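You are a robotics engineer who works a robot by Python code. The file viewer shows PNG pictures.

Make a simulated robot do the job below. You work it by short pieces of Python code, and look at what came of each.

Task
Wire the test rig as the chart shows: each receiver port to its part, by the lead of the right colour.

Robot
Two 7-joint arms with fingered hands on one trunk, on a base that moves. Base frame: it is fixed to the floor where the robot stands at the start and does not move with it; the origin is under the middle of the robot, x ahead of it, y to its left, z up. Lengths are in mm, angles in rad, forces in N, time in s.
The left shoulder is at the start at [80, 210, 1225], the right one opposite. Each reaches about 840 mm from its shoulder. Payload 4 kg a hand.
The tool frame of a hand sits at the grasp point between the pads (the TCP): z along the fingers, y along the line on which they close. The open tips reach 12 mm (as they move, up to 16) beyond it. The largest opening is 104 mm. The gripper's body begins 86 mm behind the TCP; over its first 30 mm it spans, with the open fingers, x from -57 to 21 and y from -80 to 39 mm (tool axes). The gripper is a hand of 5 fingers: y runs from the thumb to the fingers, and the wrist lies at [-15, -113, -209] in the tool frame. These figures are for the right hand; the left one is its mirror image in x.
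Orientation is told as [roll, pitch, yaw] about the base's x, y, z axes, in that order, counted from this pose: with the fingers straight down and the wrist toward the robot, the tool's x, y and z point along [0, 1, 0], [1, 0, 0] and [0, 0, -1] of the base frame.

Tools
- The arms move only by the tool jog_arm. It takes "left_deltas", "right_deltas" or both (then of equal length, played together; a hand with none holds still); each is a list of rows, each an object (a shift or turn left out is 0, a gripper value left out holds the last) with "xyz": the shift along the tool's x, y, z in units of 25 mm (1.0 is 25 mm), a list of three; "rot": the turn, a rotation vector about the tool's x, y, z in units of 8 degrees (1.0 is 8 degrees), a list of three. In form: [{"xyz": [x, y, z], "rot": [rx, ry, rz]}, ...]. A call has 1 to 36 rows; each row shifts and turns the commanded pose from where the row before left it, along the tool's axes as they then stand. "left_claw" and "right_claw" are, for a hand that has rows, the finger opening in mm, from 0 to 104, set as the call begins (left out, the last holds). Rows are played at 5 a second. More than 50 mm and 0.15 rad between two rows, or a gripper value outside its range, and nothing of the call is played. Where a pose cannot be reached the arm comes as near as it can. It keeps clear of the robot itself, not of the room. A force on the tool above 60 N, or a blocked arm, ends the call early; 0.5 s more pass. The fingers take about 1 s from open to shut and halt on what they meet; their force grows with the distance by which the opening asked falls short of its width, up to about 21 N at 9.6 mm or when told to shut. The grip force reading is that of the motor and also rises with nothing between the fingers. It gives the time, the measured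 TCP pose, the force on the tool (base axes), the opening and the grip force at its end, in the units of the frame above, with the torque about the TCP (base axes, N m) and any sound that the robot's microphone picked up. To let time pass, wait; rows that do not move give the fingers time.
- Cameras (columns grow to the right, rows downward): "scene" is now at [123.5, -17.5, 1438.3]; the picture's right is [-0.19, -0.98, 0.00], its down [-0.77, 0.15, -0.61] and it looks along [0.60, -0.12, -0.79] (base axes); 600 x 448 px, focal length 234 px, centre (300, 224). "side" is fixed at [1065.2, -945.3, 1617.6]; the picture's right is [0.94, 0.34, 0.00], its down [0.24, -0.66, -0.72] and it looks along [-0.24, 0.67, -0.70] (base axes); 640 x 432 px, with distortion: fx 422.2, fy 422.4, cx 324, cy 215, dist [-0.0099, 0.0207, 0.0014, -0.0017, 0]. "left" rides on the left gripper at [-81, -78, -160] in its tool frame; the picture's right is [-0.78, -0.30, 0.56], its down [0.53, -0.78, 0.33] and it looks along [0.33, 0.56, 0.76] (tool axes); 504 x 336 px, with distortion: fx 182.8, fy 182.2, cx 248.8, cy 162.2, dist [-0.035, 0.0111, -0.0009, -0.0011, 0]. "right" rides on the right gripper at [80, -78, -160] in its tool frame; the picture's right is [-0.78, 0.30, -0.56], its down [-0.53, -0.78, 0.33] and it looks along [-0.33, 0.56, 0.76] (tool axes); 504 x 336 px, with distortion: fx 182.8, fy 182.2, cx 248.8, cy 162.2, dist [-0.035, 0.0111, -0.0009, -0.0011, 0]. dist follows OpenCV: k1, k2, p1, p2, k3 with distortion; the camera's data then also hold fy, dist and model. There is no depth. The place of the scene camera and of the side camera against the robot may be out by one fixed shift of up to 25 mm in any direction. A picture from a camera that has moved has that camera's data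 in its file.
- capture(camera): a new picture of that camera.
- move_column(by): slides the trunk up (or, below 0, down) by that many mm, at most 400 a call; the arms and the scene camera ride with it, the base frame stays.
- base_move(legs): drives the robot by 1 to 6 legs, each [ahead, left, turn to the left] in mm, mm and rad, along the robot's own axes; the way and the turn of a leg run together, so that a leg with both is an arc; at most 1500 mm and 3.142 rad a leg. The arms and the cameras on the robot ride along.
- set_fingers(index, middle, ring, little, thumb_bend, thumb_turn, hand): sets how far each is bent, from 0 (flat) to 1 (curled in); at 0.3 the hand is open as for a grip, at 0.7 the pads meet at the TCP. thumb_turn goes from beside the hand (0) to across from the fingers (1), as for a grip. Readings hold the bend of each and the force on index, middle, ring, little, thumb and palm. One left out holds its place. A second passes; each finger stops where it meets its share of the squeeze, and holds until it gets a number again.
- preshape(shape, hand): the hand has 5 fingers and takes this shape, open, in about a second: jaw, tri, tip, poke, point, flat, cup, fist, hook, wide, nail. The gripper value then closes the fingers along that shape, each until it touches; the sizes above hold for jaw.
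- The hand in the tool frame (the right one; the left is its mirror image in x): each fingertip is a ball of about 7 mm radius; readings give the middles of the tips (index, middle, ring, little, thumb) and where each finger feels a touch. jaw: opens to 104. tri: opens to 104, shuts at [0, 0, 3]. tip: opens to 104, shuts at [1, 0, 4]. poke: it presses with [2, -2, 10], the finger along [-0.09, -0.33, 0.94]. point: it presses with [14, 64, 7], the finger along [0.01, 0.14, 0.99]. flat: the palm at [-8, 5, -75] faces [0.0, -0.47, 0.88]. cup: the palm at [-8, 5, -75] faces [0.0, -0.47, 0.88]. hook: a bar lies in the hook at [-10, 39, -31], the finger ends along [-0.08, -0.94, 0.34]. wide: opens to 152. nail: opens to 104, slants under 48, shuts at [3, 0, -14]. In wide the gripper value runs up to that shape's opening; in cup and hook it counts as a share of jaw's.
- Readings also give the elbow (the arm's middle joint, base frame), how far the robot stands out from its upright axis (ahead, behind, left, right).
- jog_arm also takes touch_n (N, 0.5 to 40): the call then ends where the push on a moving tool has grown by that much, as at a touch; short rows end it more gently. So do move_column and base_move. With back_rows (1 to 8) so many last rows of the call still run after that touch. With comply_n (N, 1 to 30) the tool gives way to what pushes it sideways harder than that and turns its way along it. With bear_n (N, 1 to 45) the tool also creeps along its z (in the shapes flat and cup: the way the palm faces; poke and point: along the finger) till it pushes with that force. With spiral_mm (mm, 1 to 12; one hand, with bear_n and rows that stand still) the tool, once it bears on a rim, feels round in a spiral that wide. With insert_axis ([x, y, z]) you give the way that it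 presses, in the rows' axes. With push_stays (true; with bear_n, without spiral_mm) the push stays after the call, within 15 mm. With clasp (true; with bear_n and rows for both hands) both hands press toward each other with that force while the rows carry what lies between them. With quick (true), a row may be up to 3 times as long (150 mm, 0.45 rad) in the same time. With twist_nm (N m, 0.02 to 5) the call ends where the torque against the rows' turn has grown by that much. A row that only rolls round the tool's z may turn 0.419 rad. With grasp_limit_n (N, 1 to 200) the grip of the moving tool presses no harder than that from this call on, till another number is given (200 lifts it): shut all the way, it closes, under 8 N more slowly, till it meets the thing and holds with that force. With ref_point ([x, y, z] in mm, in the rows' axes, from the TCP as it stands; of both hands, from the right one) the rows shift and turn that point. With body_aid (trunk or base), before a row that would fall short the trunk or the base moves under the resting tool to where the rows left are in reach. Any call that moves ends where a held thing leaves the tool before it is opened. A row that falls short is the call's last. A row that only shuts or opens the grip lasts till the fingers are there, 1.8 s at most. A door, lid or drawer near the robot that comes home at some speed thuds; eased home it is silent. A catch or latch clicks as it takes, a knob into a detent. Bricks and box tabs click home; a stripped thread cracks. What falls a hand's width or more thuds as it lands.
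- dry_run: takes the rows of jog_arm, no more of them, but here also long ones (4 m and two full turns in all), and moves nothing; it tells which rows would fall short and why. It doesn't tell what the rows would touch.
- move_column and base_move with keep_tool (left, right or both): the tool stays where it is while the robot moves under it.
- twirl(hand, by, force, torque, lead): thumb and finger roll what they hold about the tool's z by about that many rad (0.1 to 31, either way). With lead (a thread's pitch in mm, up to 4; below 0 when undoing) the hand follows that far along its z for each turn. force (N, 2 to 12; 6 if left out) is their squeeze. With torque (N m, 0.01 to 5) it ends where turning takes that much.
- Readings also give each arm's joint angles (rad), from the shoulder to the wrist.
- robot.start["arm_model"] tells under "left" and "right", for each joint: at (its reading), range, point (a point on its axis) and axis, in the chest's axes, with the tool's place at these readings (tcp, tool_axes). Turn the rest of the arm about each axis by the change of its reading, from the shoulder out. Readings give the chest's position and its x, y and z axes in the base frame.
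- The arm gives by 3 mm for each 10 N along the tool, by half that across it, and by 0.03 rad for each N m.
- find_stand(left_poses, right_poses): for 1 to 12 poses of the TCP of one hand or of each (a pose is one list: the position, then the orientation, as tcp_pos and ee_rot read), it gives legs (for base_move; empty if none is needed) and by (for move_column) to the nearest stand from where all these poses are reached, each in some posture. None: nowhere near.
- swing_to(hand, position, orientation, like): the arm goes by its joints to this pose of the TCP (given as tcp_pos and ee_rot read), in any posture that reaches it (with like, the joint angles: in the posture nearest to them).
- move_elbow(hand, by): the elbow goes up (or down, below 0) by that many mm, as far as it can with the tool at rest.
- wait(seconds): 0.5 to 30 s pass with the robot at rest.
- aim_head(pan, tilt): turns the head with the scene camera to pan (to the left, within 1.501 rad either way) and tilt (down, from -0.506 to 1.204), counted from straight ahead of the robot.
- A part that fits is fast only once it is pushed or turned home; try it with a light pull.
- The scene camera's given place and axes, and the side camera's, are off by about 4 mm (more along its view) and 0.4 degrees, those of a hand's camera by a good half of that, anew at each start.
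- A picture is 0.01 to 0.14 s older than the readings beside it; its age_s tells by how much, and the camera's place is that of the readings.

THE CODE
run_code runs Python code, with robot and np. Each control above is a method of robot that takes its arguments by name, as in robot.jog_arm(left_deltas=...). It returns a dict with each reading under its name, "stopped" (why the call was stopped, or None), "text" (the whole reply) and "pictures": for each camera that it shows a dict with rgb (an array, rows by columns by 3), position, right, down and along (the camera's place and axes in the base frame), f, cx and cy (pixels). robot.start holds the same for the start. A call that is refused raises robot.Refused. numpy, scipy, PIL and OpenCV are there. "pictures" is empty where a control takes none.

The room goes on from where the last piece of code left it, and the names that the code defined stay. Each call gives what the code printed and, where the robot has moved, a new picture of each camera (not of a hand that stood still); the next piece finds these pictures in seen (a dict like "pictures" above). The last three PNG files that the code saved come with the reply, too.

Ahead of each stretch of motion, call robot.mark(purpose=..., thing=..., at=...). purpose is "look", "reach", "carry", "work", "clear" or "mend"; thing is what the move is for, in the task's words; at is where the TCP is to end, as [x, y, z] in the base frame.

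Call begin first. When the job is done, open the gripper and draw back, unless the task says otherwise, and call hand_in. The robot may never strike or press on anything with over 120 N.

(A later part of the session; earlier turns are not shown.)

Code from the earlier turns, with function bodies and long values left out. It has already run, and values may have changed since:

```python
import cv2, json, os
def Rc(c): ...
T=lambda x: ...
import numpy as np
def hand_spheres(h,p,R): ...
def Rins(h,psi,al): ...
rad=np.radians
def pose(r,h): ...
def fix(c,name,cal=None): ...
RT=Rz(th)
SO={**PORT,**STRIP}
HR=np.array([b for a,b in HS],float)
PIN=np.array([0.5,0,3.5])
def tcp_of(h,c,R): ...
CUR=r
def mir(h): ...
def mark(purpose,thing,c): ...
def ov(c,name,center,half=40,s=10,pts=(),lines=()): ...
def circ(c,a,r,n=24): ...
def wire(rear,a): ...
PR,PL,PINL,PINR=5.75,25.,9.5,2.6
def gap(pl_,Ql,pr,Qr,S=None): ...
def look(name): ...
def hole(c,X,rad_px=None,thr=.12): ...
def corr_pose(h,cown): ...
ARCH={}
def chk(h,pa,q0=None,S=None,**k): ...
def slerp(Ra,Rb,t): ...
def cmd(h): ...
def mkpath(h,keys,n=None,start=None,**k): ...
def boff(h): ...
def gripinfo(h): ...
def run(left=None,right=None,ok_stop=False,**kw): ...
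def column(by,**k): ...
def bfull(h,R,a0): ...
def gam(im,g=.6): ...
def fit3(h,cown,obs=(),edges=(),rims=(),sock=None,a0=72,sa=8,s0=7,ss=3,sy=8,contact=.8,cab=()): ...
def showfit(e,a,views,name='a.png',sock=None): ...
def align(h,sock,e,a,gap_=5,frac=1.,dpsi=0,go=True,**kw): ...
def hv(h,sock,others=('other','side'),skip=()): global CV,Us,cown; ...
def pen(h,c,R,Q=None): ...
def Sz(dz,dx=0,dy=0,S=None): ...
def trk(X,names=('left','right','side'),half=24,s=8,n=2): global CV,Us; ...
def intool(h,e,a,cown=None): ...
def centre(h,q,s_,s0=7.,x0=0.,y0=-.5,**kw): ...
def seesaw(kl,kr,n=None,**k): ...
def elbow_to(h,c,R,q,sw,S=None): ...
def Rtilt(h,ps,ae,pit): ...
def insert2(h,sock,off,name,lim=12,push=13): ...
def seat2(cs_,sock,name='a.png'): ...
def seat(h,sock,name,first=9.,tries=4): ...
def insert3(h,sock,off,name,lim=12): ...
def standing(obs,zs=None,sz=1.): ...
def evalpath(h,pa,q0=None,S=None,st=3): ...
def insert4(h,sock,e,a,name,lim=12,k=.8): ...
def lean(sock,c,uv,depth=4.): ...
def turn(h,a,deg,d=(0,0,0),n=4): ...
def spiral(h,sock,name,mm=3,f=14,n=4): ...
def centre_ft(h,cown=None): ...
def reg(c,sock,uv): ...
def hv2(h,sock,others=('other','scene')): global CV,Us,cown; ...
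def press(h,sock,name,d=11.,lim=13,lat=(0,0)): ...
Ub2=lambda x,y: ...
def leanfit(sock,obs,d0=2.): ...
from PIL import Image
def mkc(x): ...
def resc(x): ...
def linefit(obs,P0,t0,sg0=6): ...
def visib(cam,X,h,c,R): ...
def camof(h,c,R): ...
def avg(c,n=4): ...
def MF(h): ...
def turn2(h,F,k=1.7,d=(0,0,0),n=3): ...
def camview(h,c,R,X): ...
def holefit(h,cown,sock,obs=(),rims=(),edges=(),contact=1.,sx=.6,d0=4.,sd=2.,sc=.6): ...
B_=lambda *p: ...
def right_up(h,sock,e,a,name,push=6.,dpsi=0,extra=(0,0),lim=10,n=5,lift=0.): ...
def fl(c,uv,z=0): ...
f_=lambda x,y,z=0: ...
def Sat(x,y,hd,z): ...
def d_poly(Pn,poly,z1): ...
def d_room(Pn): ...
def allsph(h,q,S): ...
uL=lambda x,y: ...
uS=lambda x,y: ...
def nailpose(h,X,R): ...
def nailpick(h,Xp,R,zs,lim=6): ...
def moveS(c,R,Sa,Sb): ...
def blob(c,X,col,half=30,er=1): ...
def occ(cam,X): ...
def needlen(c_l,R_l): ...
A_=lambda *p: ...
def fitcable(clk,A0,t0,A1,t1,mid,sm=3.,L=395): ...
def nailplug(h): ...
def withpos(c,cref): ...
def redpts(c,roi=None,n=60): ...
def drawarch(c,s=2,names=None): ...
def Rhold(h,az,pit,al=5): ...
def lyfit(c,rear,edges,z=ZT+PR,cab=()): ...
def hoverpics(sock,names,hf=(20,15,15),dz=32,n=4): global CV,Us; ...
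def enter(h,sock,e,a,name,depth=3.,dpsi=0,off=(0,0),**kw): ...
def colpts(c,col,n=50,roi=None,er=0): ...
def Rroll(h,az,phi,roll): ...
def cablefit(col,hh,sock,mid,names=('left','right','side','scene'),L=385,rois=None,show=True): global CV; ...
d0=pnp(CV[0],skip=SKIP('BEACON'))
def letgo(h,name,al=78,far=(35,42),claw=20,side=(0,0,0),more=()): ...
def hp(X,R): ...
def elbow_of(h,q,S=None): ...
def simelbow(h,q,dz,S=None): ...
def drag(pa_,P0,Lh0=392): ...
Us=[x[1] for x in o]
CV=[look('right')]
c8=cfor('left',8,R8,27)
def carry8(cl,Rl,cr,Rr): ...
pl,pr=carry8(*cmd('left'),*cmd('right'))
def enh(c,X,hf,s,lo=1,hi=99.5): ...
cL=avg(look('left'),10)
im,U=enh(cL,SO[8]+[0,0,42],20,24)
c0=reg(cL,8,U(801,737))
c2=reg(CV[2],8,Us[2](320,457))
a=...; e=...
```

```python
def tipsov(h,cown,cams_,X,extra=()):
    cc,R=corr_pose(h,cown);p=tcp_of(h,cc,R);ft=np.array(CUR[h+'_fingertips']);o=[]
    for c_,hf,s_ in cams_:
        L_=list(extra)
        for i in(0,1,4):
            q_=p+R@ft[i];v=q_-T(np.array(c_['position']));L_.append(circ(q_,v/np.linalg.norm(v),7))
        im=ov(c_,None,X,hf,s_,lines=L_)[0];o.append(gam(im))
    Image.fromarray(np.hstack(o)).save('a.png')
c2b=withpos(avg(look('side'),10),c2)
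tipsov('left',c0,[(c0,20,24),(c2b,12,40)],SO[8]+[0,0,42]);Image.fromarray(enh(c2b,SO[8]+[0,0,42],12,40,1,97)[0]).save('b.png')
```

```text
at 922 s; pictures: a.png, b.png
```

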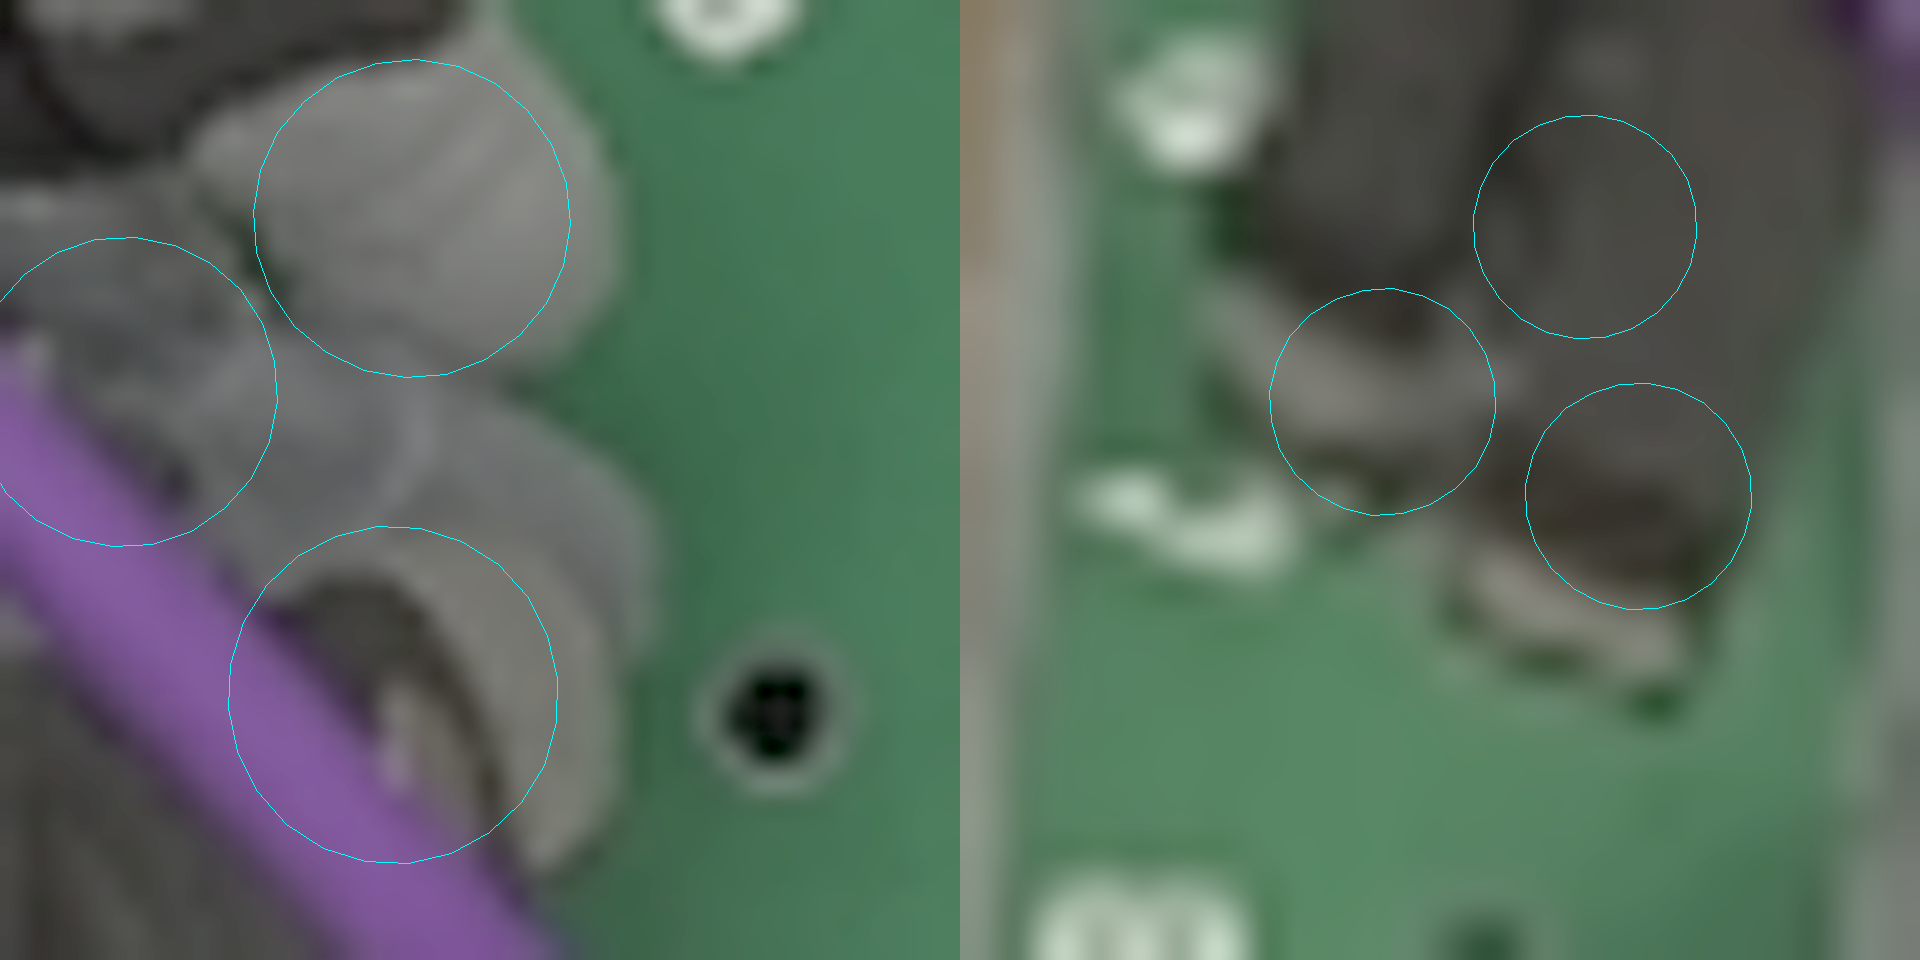

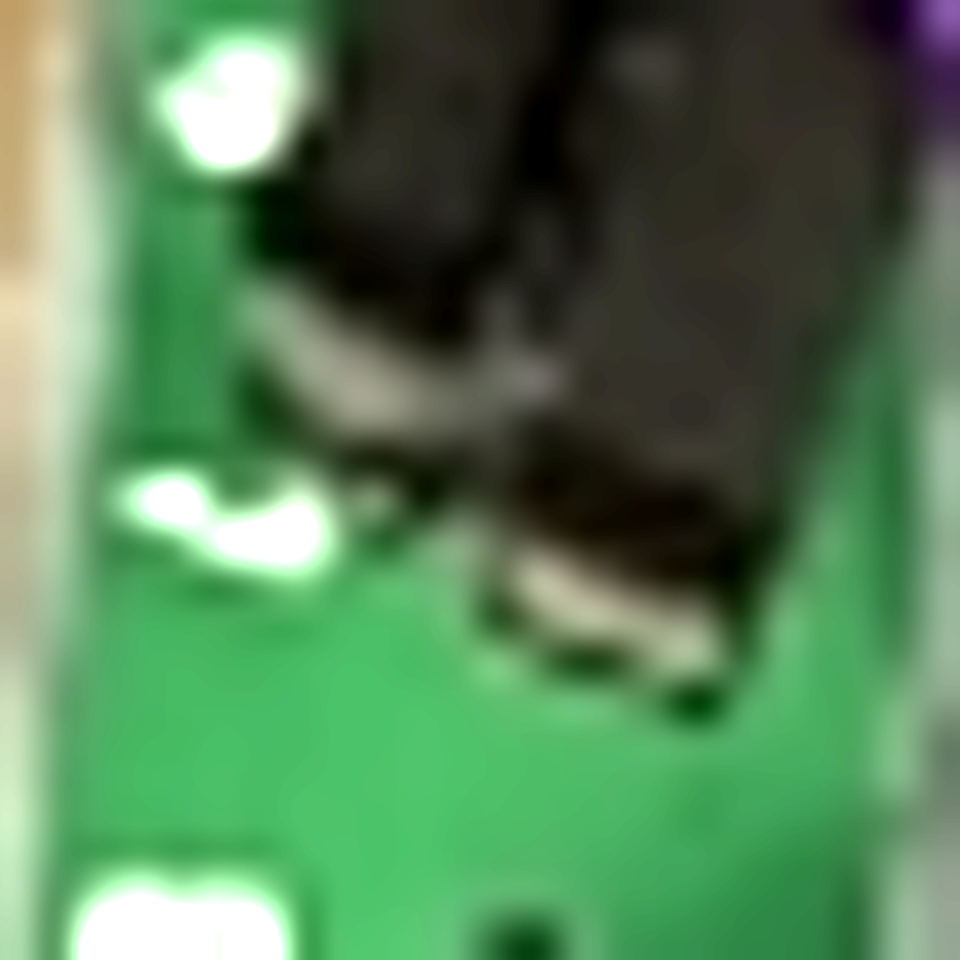

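```python
rr=robot.capture(camera='left');print([k for k in rr][:12]);print(rr.get('left_tcp_pos'),CUR['left_tcp_pos'],rr.get('left_ee_rot'),CUR['left_ee_rot']);print(rr['pictures']['left']['position'],cL['raw']['position'])
```

```text
['stopped', 'text', 'taken', 'pictures']
None [817.8, -255.6, 881.2] None [-0.2, -0.012, -1.453]
[ 759.9 -179.3 1053.3] [ 759.9 -179.3 1053.3]
at 922 s; pictures: none, as the robot has not moved
```

```python
p,R=pose(CUR,'left');print((R.T@(np.array(cL['raw']['position'])-p)).round(1),(Rc(cL['raw'])@R).round(3))
print((R.T@(np.array(cL['position'])-p)).round(1))
p,R=pose(CUR,'right');cr_=look('right');print((R.T@(np.array(cr_['raw']['position'])-p)).round(1))
cL2=look('left');print(cL2['raw']['position'],cL2.get('age_s'))
# pixel place of index/thumb in the present and in the stored 'seen' picture
def crop(rgb): return cv2.resize(rgb[170:225,225:280],None,fx=14,fy=14,interpolation=cv2.INTER_CUBIC)
Image.fromarray(np.hstack([gam(crop(cL2['rgb'])),gam(crop(d0['rgb'])) if d0['name']=='left' else gam(crop(cL['rgb']))])).save('a.png')
```

```text
[ -81.9  -80.5 -160. ] [[-0.78 -0.29  0.56]
 [ 0.53 -0.78  0.33]
 [ 0.34  0.56  0.76]]
[ -82.   -77.  -155.8]
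[  82.1  -78.  -160.5]
[ 759.9 -179.3 1053.3] 0.048
at 922 s; pictures: a.png
```

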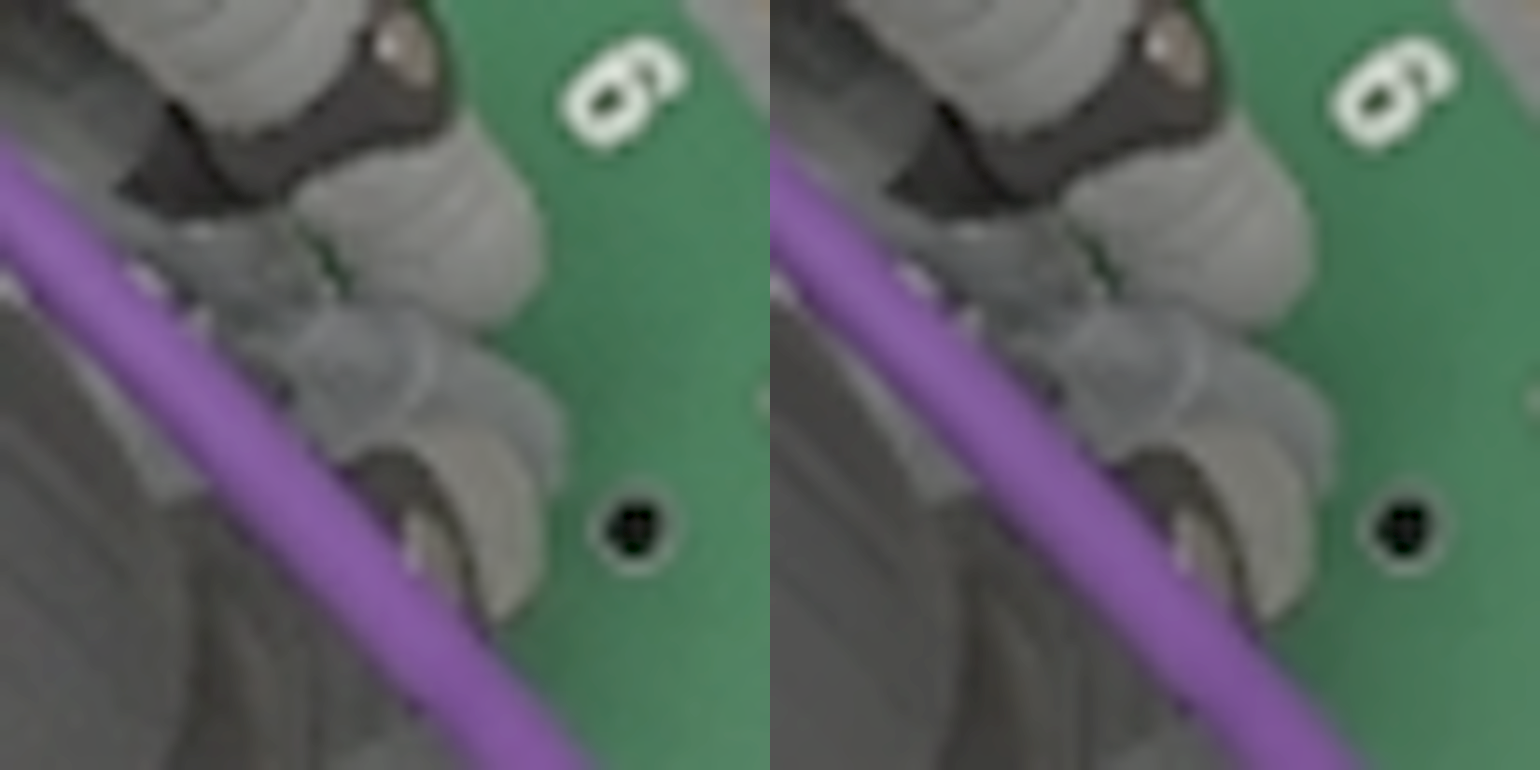

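```python
def orth(Mx): u,_,vt=np.linalg.svd(np.array(Mx,float));return u@vt
MOUNT={'left':(np.array([-80.6,-78,-160.]),orth([[-.78,-.30,.56],[.53,-.78,.33],[.33,.56,.76]])),'right':(np.array([80.4,-78,-160.]),orth([[-.78,.30,-.56],[-.53,-.78,.33],[-.33,.56,.76]]))}
corr_pose0=corr_pose
def corr_pose(h,cown):
    raw=cown['raw'];Rb_=Rc(raw).T@MOUNT[h][1];pb=np.array(raw['position'])-Rb_@MOUNT[h][0];R=RT.T@Rb_;cc=RT.T@pb+R@(PIN*mir(h))
    c0_=fix(raw,h);dR=RT.T@Rc(cown).T@Rc(c0_)@RT
    return T(cown['position'])+dR@(cc-T(c0_['position'])),dR@R
print((corr_pose('left',c0)[0]-corr_pose0('left',c0)[0]).round(1))
tipsov('left',c0,[(c0,20,24),(c2b,12,40)],SO[8]+[0,0,42])
```

```text
[-0.5  2.8  0.2]
at 922 s; pictures: a.png
```

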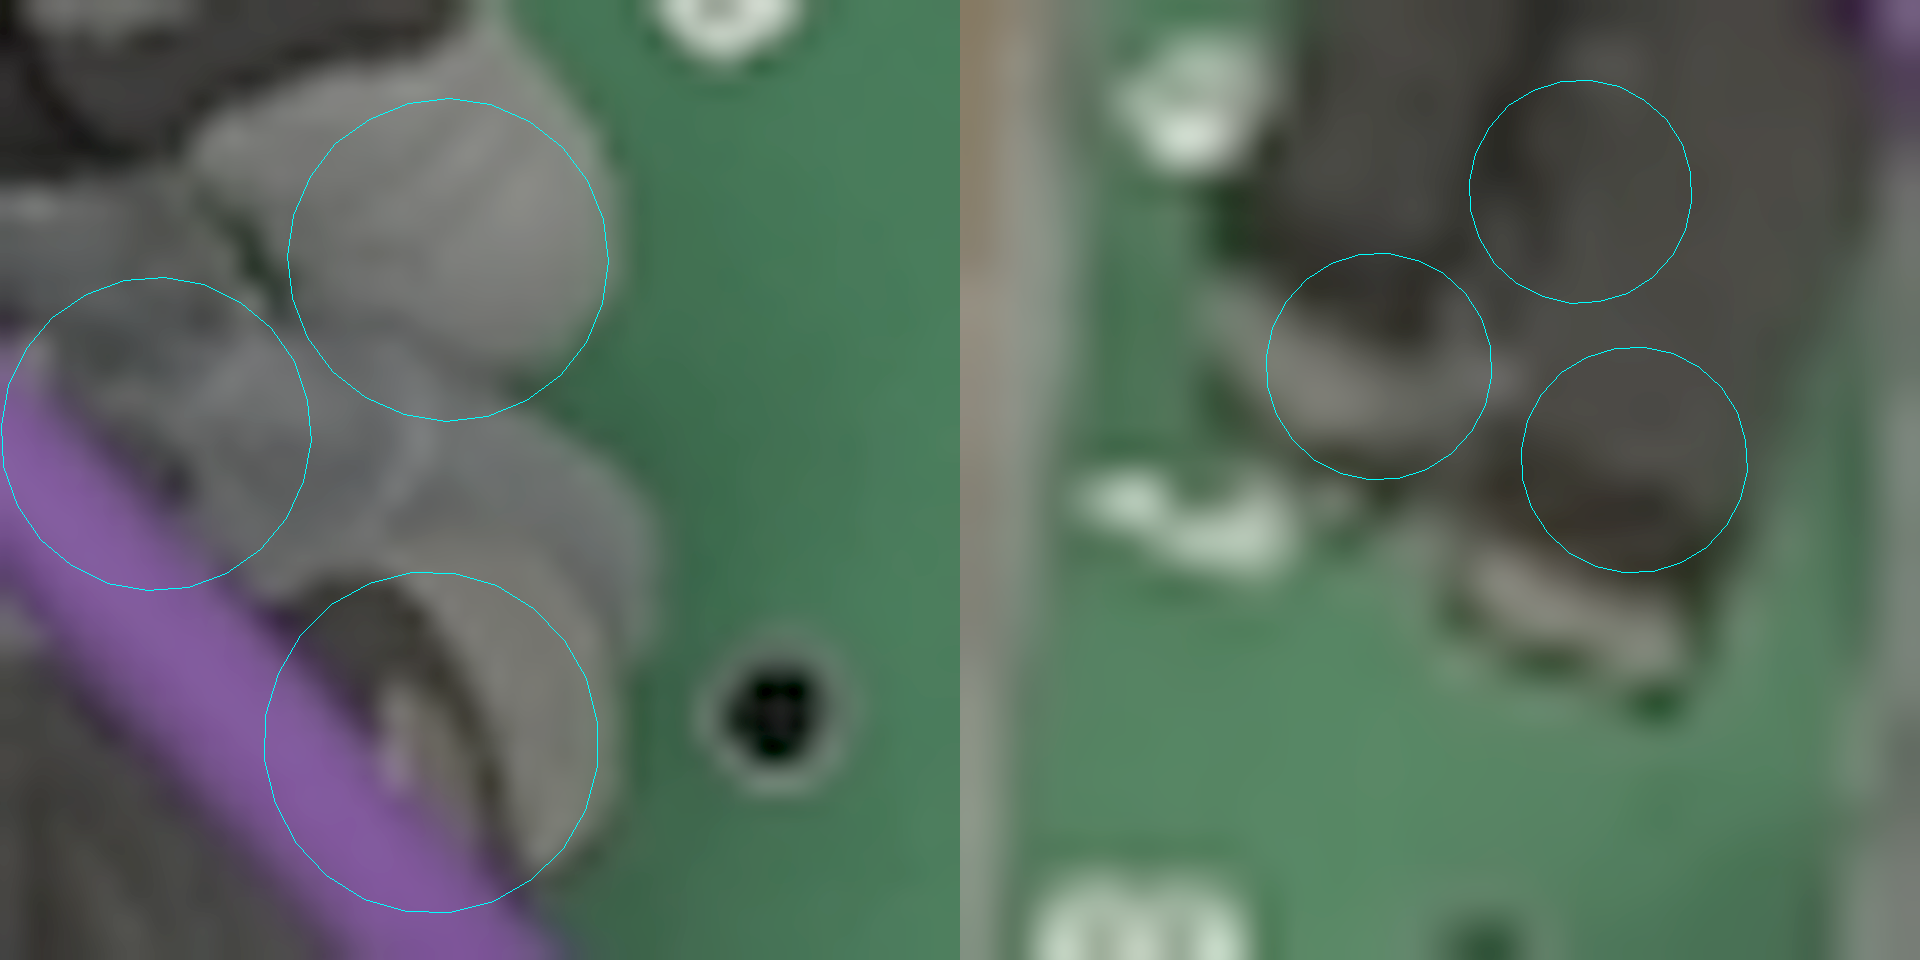

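```python
MOUNT['left']=(np.array([-79.4,-79,-159.8]),MOUNT['left'][1])
e,a=fit3('left',c0,obs=[(c0,U(336,480),0,.3)],edges=[(c0,U(500,408),.2),(c0,U(620,482),.2)],rims=[(c0,U(461,450),0,.25),(c0,U(212,495),0,.4),(c0,U(285,612),0,.4),(c0,U(685,590),PL,.2),(c0,U(670,672),PL,.25)],sock=8,a0=80,s0=6,ss=2,sy=6,contact=1.0)
tipsov('left',c0,[(c0,20,24),(c2b,12,40)],SO[8]+[0,0,42],extra=wire(e,a))
```

```text
left alpha 83.1 ay 0.6 s 5.0 rear(tool) [-0.2 -0.2 -1.6] a [-0.08 -0.01 -1.  ] tip-hole [ 0.   1.9 26.8] sd [0.3 0.6 1.2] 
  res [ 0.2 -0.6  0.9  0.1  0.2  0.6  0.9 -0.8  1.1  2.2  1.3  0.4 -0.5  0.4  0.1]
at 922 s; pictures: a.png
```

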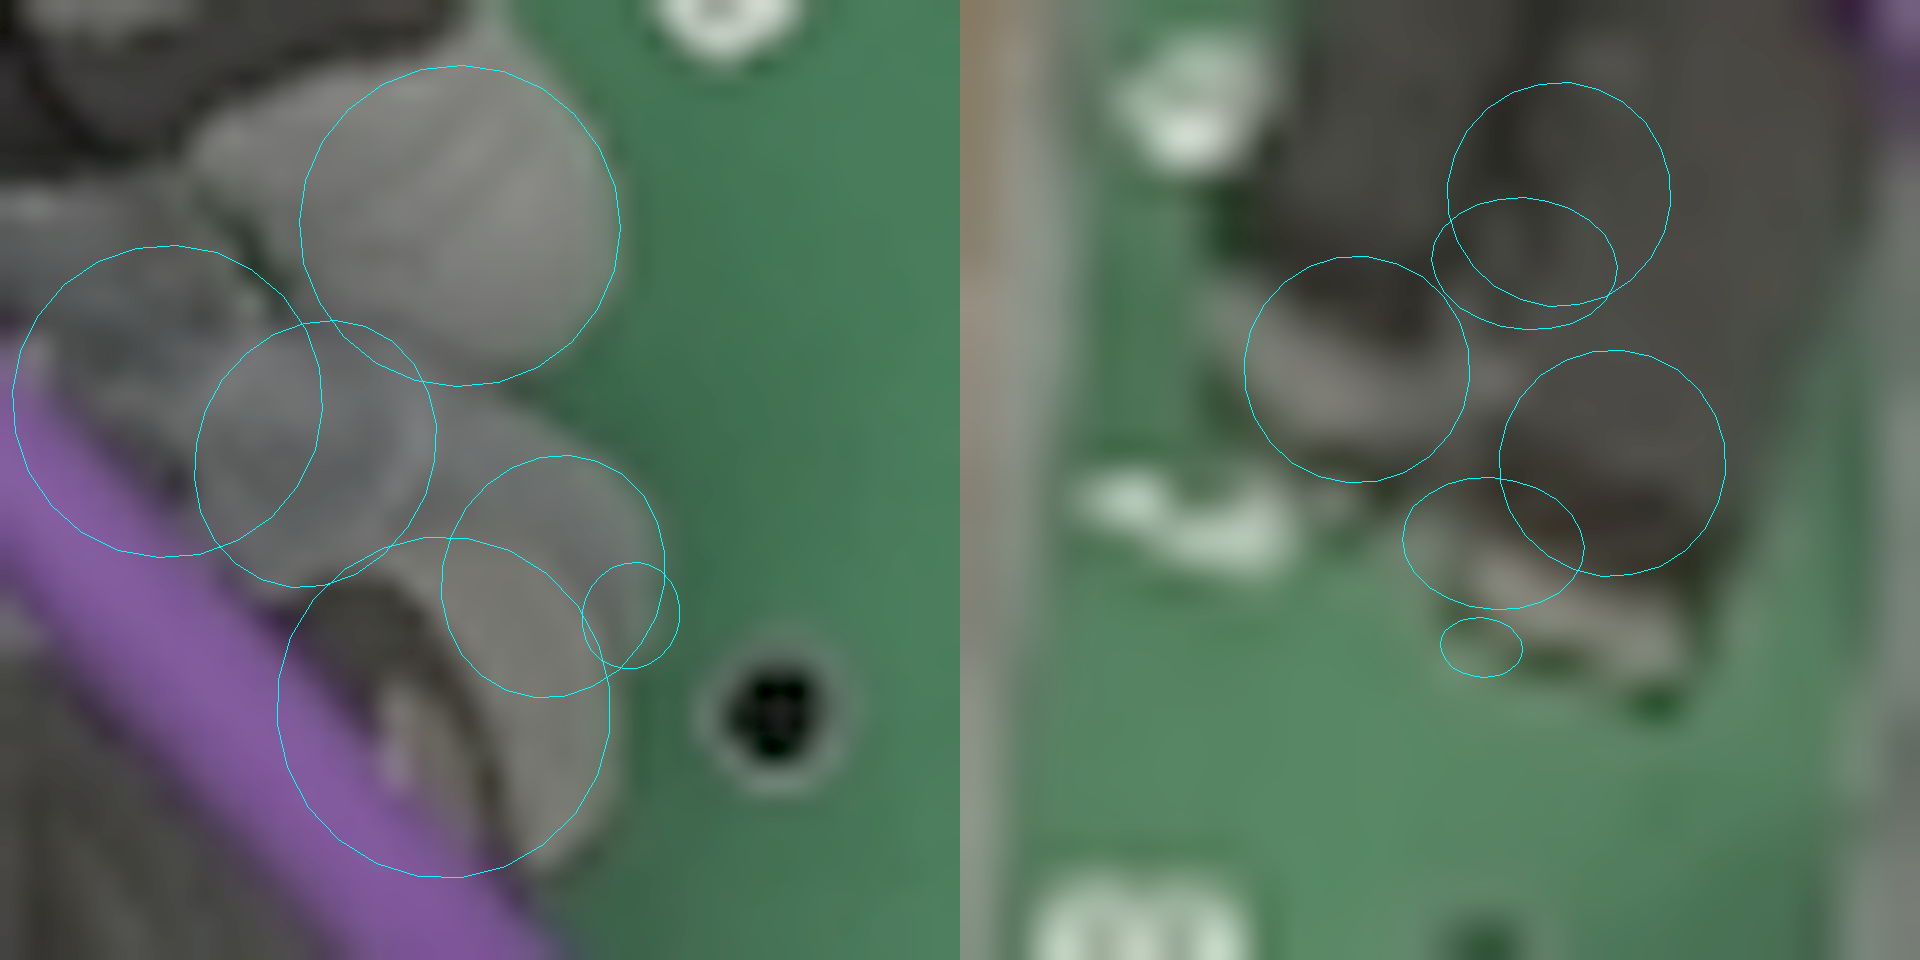

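```python
r,F,d=enter('left',8,e,a,'grey',depth=4.5);gripinfo('left')
cL=avg(look('left'),8);im,U=enh(cL,SO[8]+[0,0,18],20,24);Image.fromarray(im).save('a.png')
```

```text
NOTE ['stopped in row 19 (left hand): touch']
enter: stopped stopped in row 19 (left hand): depth 3.5 F [1.4 0.4 0.1] MF None [2.4, 5.3, 0.0, 0.0, 6.3, 0.1] hcl 9 
  tips [[-9.2, 8.2, 3.1], [9.2, 6.9, 3.4], [0.3, -11.1, 2.9]] touch [[-5.0, 5.6, 2.3], [5.3, 3.3, 6.1], None, None, [0.0, -4.9, 3.5]] [2.4, 5.3, 0.0, 0.0, 6.3, 0.1]
at 926 s; pictures: scene, left, side, a.png
```

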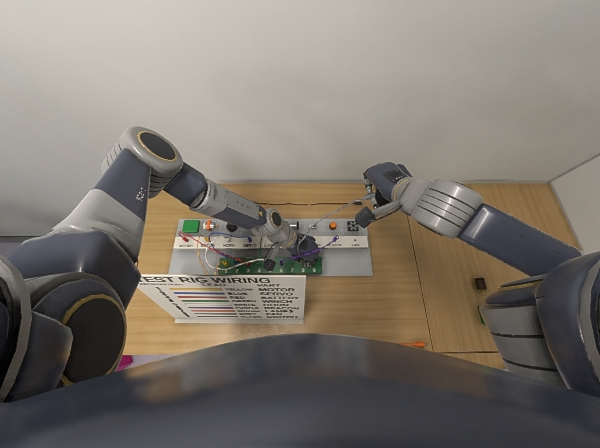

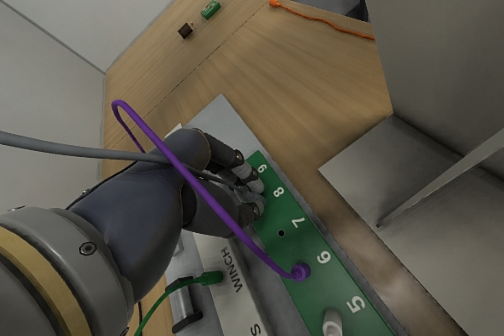

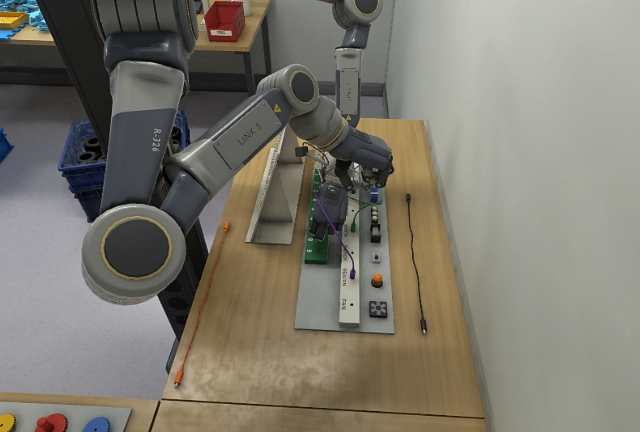

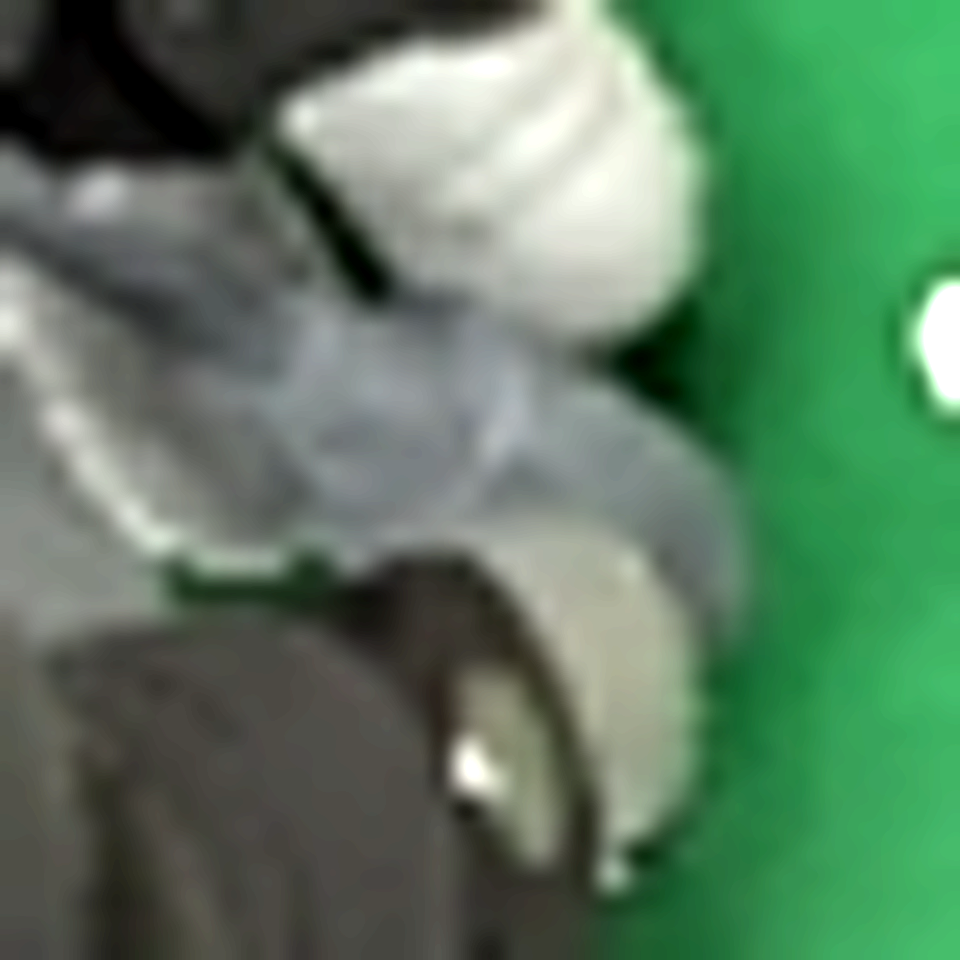

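```python
hv=hole(cL,SO[7]);print(hv);d0=reg(cL,7,hv[0])
e,a=holefit('left',d0,8,obs=[(d0,U(400,428),0,.3)],rims=[(d0,U(528,400),0,.25),(d0,U(750,560),PL,.2),(d0,U(730,640),PL,.25)],edges=[(d0,U(590,370),.2),(d0,U(690,438),.25)],d0=3.3,sd=.7,sc=.5,sx=.5,contact=1.5)
tipsov('left',d0,[(d0,20,24)],SO[8]+[0,0,18],extra=wire(e,a))
```

```text
(array([280.89, 232.73]), array([1.14, 0.44]), np.float64(0.8943661971830986))
reg shift [ 0.7 -0.9  0.4]
tip-hole [-0.3  0.  -3.6] rear-hole [-0.6 -0.8 30.9] lean 1.5 camoff [-0.3  0.  -0.1] s 4.9 alpha 83 ay -1 sd [0.39 0.41 0.63 0.01 0.02] 
 res [ 0.6 -1.1  0.1 -1.   1.5  1.2  0.3  1.3  0.7 -0.5 -0.5  0.1 -0.4 -0.5  0.1 -0.3]
at 926 s; pictures: a.png
```

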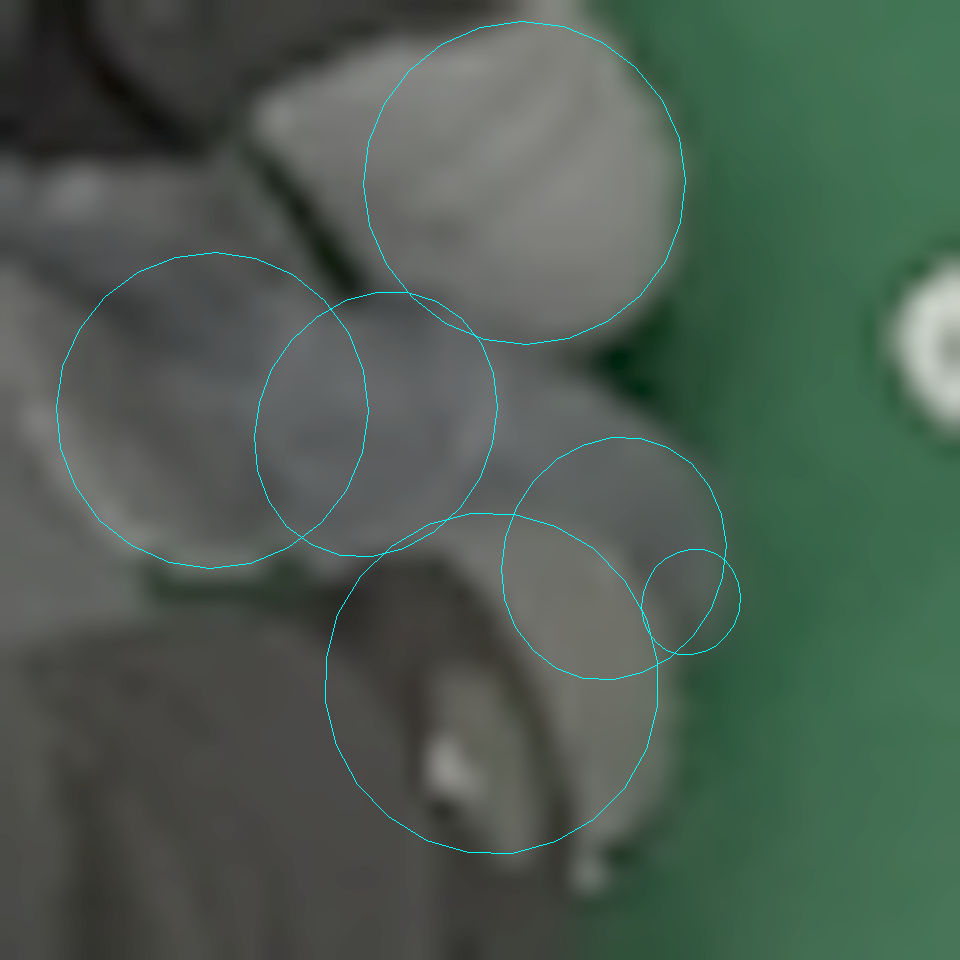

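```python
ok=right_up('left',8,e,a,'grey',push=11,extra=(.5,.4),lim=11,n=3);gripinfo('left')
cL=avg(look('left'),6);im,U=enh(cL,SO[8]+[0,0,18],20,24);Image.fromarray(im).save('a.png')
```

```text
move [0.8 1.1 0. ] hcl 12
NOTE ['heard: snap']
SNAP MF [ 0.51  1.31 12.11] z 18.4 [6.9, 8.3, 0.0, 0.1, 11.5, 0.0] 
  tips [[-8.8, 7.2, 4.1], [9.8, 5.2, 2.8], [-0.7, -10.1, 1.9]] touch [[-5.9, 6.0, 3.0], [5.2, 3.7, 6.8], None, None, [-0.2, -5.1, 3.8]] [6.9, 8.3, 0.0, 0.1, 11.5, 0.0]
at 929 s; pictures: scene, left, side, a.png
```

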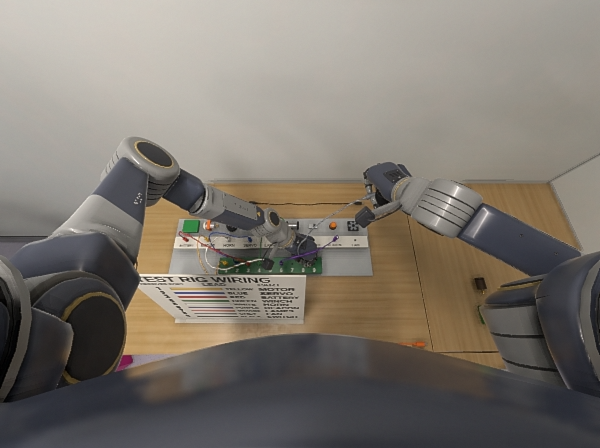

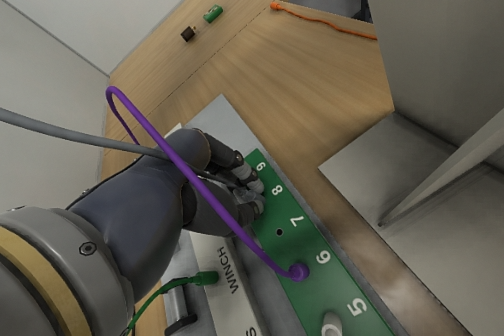

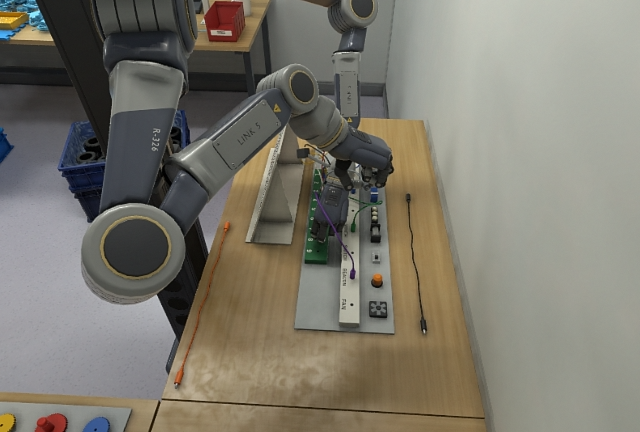

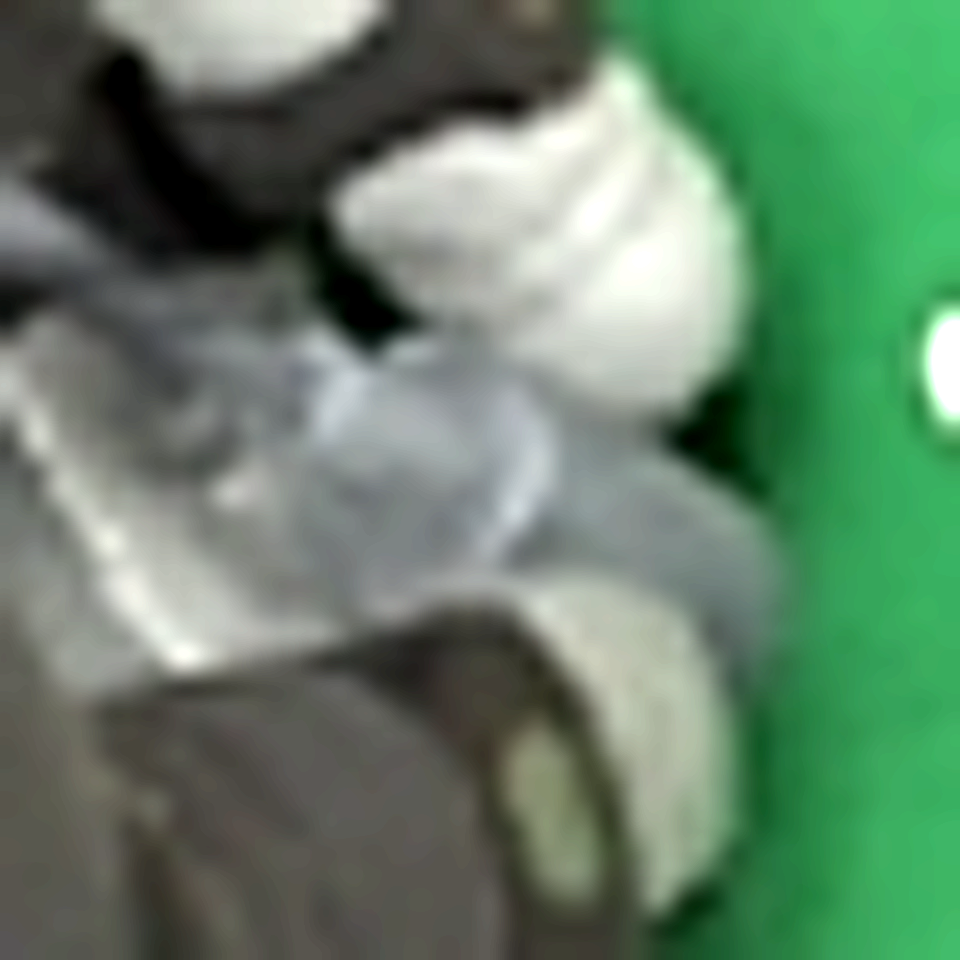

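```python
cl,Rl=cmd('left');cr,Rr=cmd('right');b=bfull('left',Rl,83);b[2]=0;b/=np.linalg.norm(b)
Rh3=Rroll('right',-98,15,22);mp=np.array([850,-706,1000.]);ch=mp+Rh3[:,2]*17;V=np.array([852,-583,1005.]);RV=Rins('left',rad(3),rad(67))
p0=[(cl+[0,0,1],Rl),(cl+[0,0,2],Rl),(cl+[0,0,3.5],Rl),(cl+[0,0,4],Rl)]
pl=mkpath('left',[(cl-b*7+[0,0,14],Rl),(cl+[34,16,32],Rl),(cl+[62,45,68],Rl),(cl+[115,50,135],slerp(Rl,RV,.3)),(V+[18,62,48],RV)],start=p0[-1],v=18)
Ql=chk('left',p0+pl)
pr=[(cr,Rr)]*8+mkpath('right',[(ch+[0,14,55],slerp(Rr,Rh3,.6)),(ch,Rh3)],n=len(p0+pl)-8);Qr=chk('right',pr);print(len(pr),gap(p0+pl,Ql,pr,Qr),[int(np.linalg.norm(p[0]-p[1][:,2]*17-SO[8]-[0,0,25])) for p in pr[::3]])
for k in('purple','green'): print([int((np.linalg.norm(hand_spheres('left',tcp_of('left',*p),p[1])[0][:,None]-ARCH[k][None],axis=-1)-HR[:,None]).min()) for p in (p0+pl)])
print(evalpath('left',p0+pl,st=1)[0])
```

```text
left n 27 armcl 92 handcl 12 jm 0.09 err 0.0 sw [135, 135, 132, 127, 125, 119] qend [ 0.33  1.33 -2.13  1.73  0.33 -0.86  2.17]
  rig 9@0 table 43 {'purple': '-10@4'}
right n 27 armcl 214 handcl 143 jm 0.23 err 0.0 sw [68, 68, 67, 65, 63, 62] qend [ 1.39  0.96 -1.97  1.66  0.91 -0.82  0.66]
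  rig 168@26 table 182 {}
27 117 [352, 352, 352, 349, 343, 337, 329, 319, 310]
[-4, -5, -7, -7, -8, -3, 2, 10, 14, 21, 31, 42, 57, 72, 88, 99, 106, 110, 114, 117, 120, 122, 123, 124, 126, 127, 128]
[52, 53, 53, 53, 53, 51, 42, 34, 31, 33, 36, 36, 39, 46, 54, 64, 73, 83, 92, 102, 113, 124, 135, 148, 160, 170, 173]
{'j2': 1.45, 'jm': 0.09, 'q6': 0.03, 'arm': 92, 'body': 126, 'hcl': 12, 'err': 0.0, 'dq': 0.15}
at 929 s; pictures: none, as the robot has not moved
```

```python
mark('clear','grey lead',pl[-1][0]);r=run(left=p0+pl,right=pr,left_claw=20);gripinfo('right')
CV=[avg(look(n),2) for n in('left','right')]
Image.fromarray(np.hstack([gam(cv2.resize(c['rgb'],None,fx=1.9,fy=1.9,interpolation=cv2.INTER_CUBIC)) for c in CV])).save('a.png')
```

```text
left c [ 870.2 -520.7 1053.5] sw 118 jm 0.43 armcl 132 F [-0.6 -0.   0.6] w 20.0 ff [0.0, 0.0]
right c [ 846.2 -700.3  984.2] sw 61 jm 0.46 armcl 216 F [ 0.4  0.6 -0.2] w 5.8 ff [6.5, 6.2]
  err {'left': [0.2, 0.3, 0.5], 'right': [-0.0, 0.3, -0.1]}
  tips [[4.6, 9.5, -12.6], [-8.3, -2.0, -59.3], [2.1, -12.9, -14.7]] touch [[3.2, 4.5, -12.6], None, None, None, [2.7, -7.8, -13.4]] [6.5, 0.0, 0.0, 0.0, 6.2, 0.0]
at 935 s; pictures: scene, right, left, side, a.png
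```

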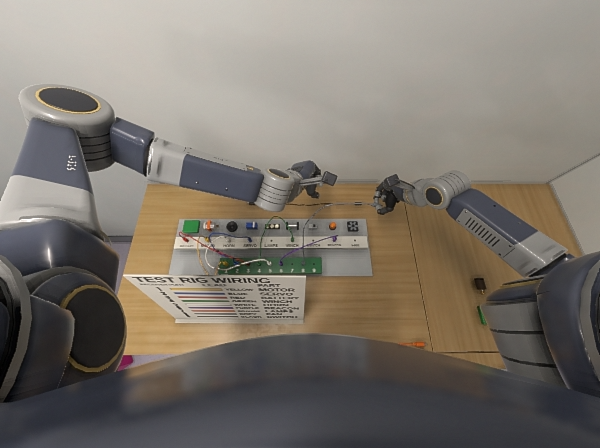

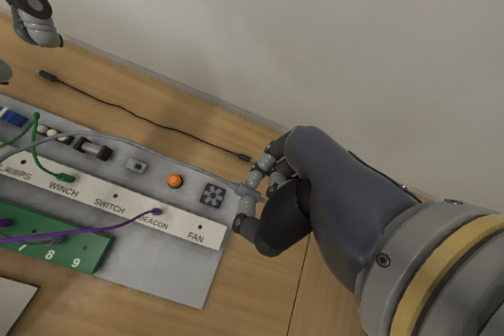

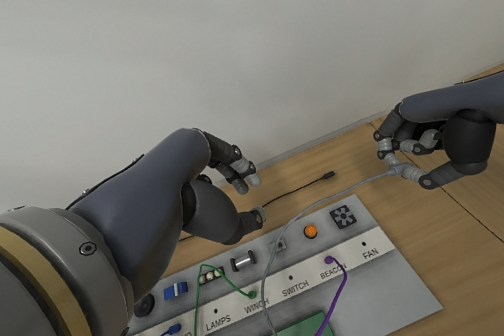

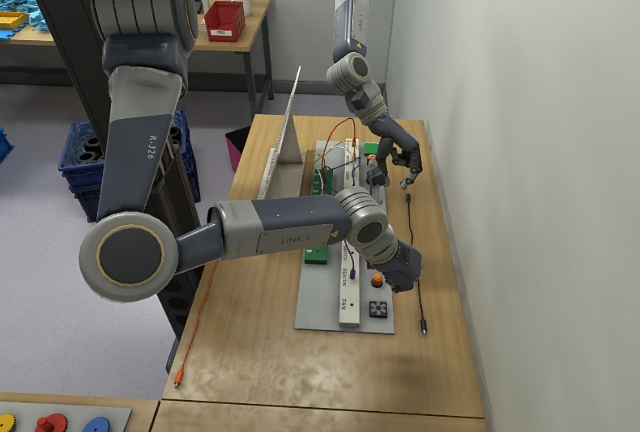

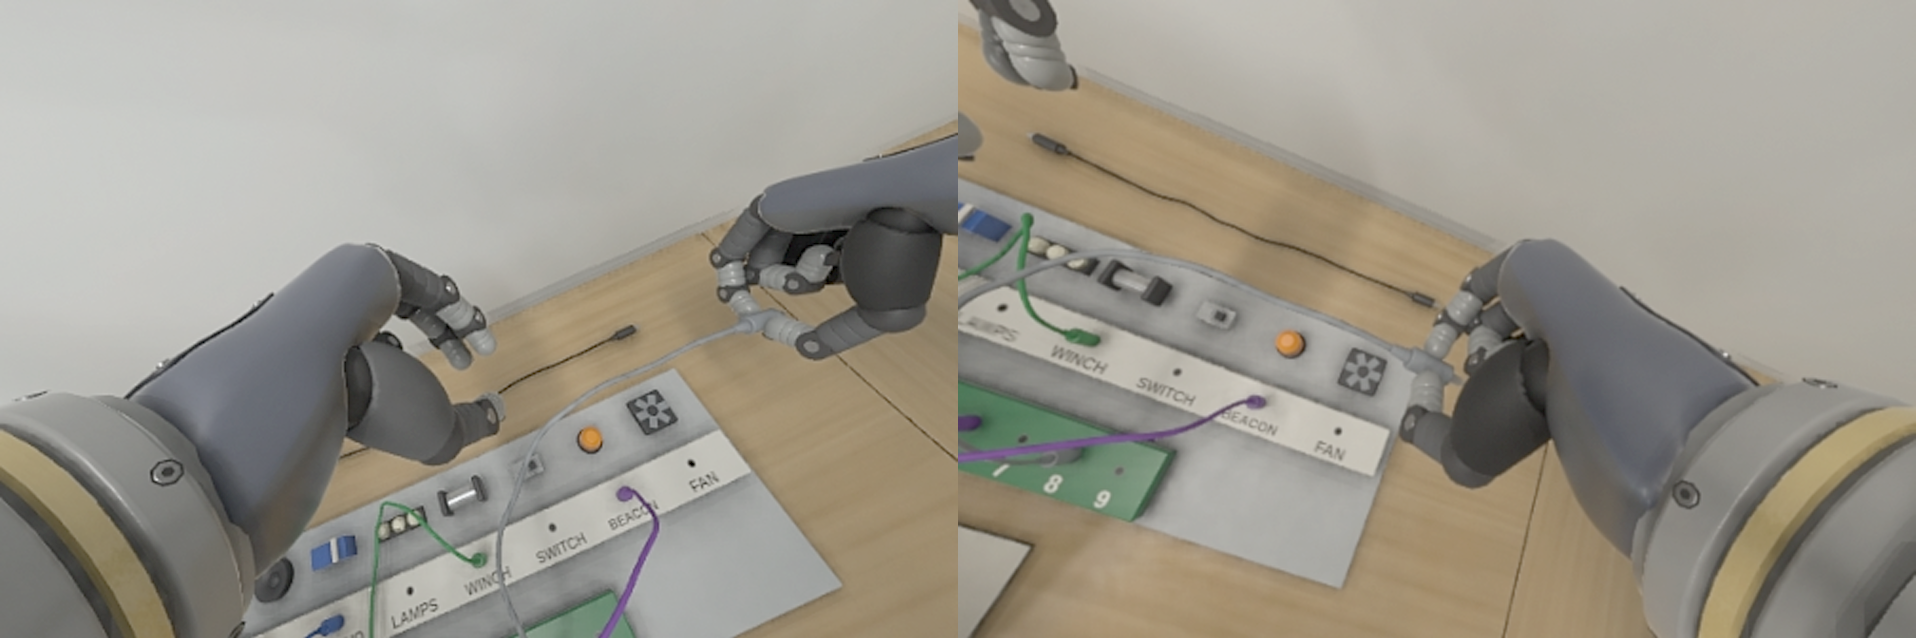

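```python
def clicks(L_,x0=0,s=1.9): return (np.array(L_,float)-[x0,0]+.5)/s-.5
kl=clicks([(725,332),(700,341),(680,352),(660,365),(635,375),(605,386),(580,399),(558,417),(540,438),(528,462),(517,490),(506,520),(501,552),(503,580),(511,608),(521,630)])
kr=clicks([(1385,344),(1360,332),(1330,318),(1300,308),(1270,295),(1240,280),(1210,268),(1175,259),(1140,254),(1105,253),(1070,257),(1035,267),(1000,282),(965,299)],958)
m,Rm=nailplug('right');t0=Rm[:,0].copy()
Cv=fitcable([(CV[0],kl),(CV[1],kr)],m+t0*12,t0,SO[8]+[0,0,PL],np.array([0,0,1.]),[[852,-640,1005],[845,-570,1005],[800,-505,985],[725,-480,925]],L=398);ARCH['grey']=Cv[::6]
Image.fromarray(np.hstack([drawarch(c,1.9,['grey']) for c in CV])).save('a.png')
```

```text
rms px 0.91 len 395
0 [ 848. -691. 1003.] [0.07 0.95 0.31]
40 [ 848. -653. 1012.] [-0.01  1.    0.07]
80 [ 849. -613. 1011.] [ 0.03  1.   -0.07]
100 [ 849. -593. 1010.] [-0.02  0.99 -0.11]
120 [ 848. -573. 1007.] [-0.12  0.98 -0.15]
140 [ 844. -554. 1004.] [-0.27  0.94 -0.19]
180 [ 827. -519.  994.] [-0.58  0.77 -0.27]
220 [ 799. -493.  982.] [-0.77  0.56 -0.32]
280 [ 753. -478.  952.] [-0.61 -0.03 -0.79]
340 [ 723. -480.  900.] [-0.43 -0.04 -0.9 ]
at 935 s; pictures: a.png
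```

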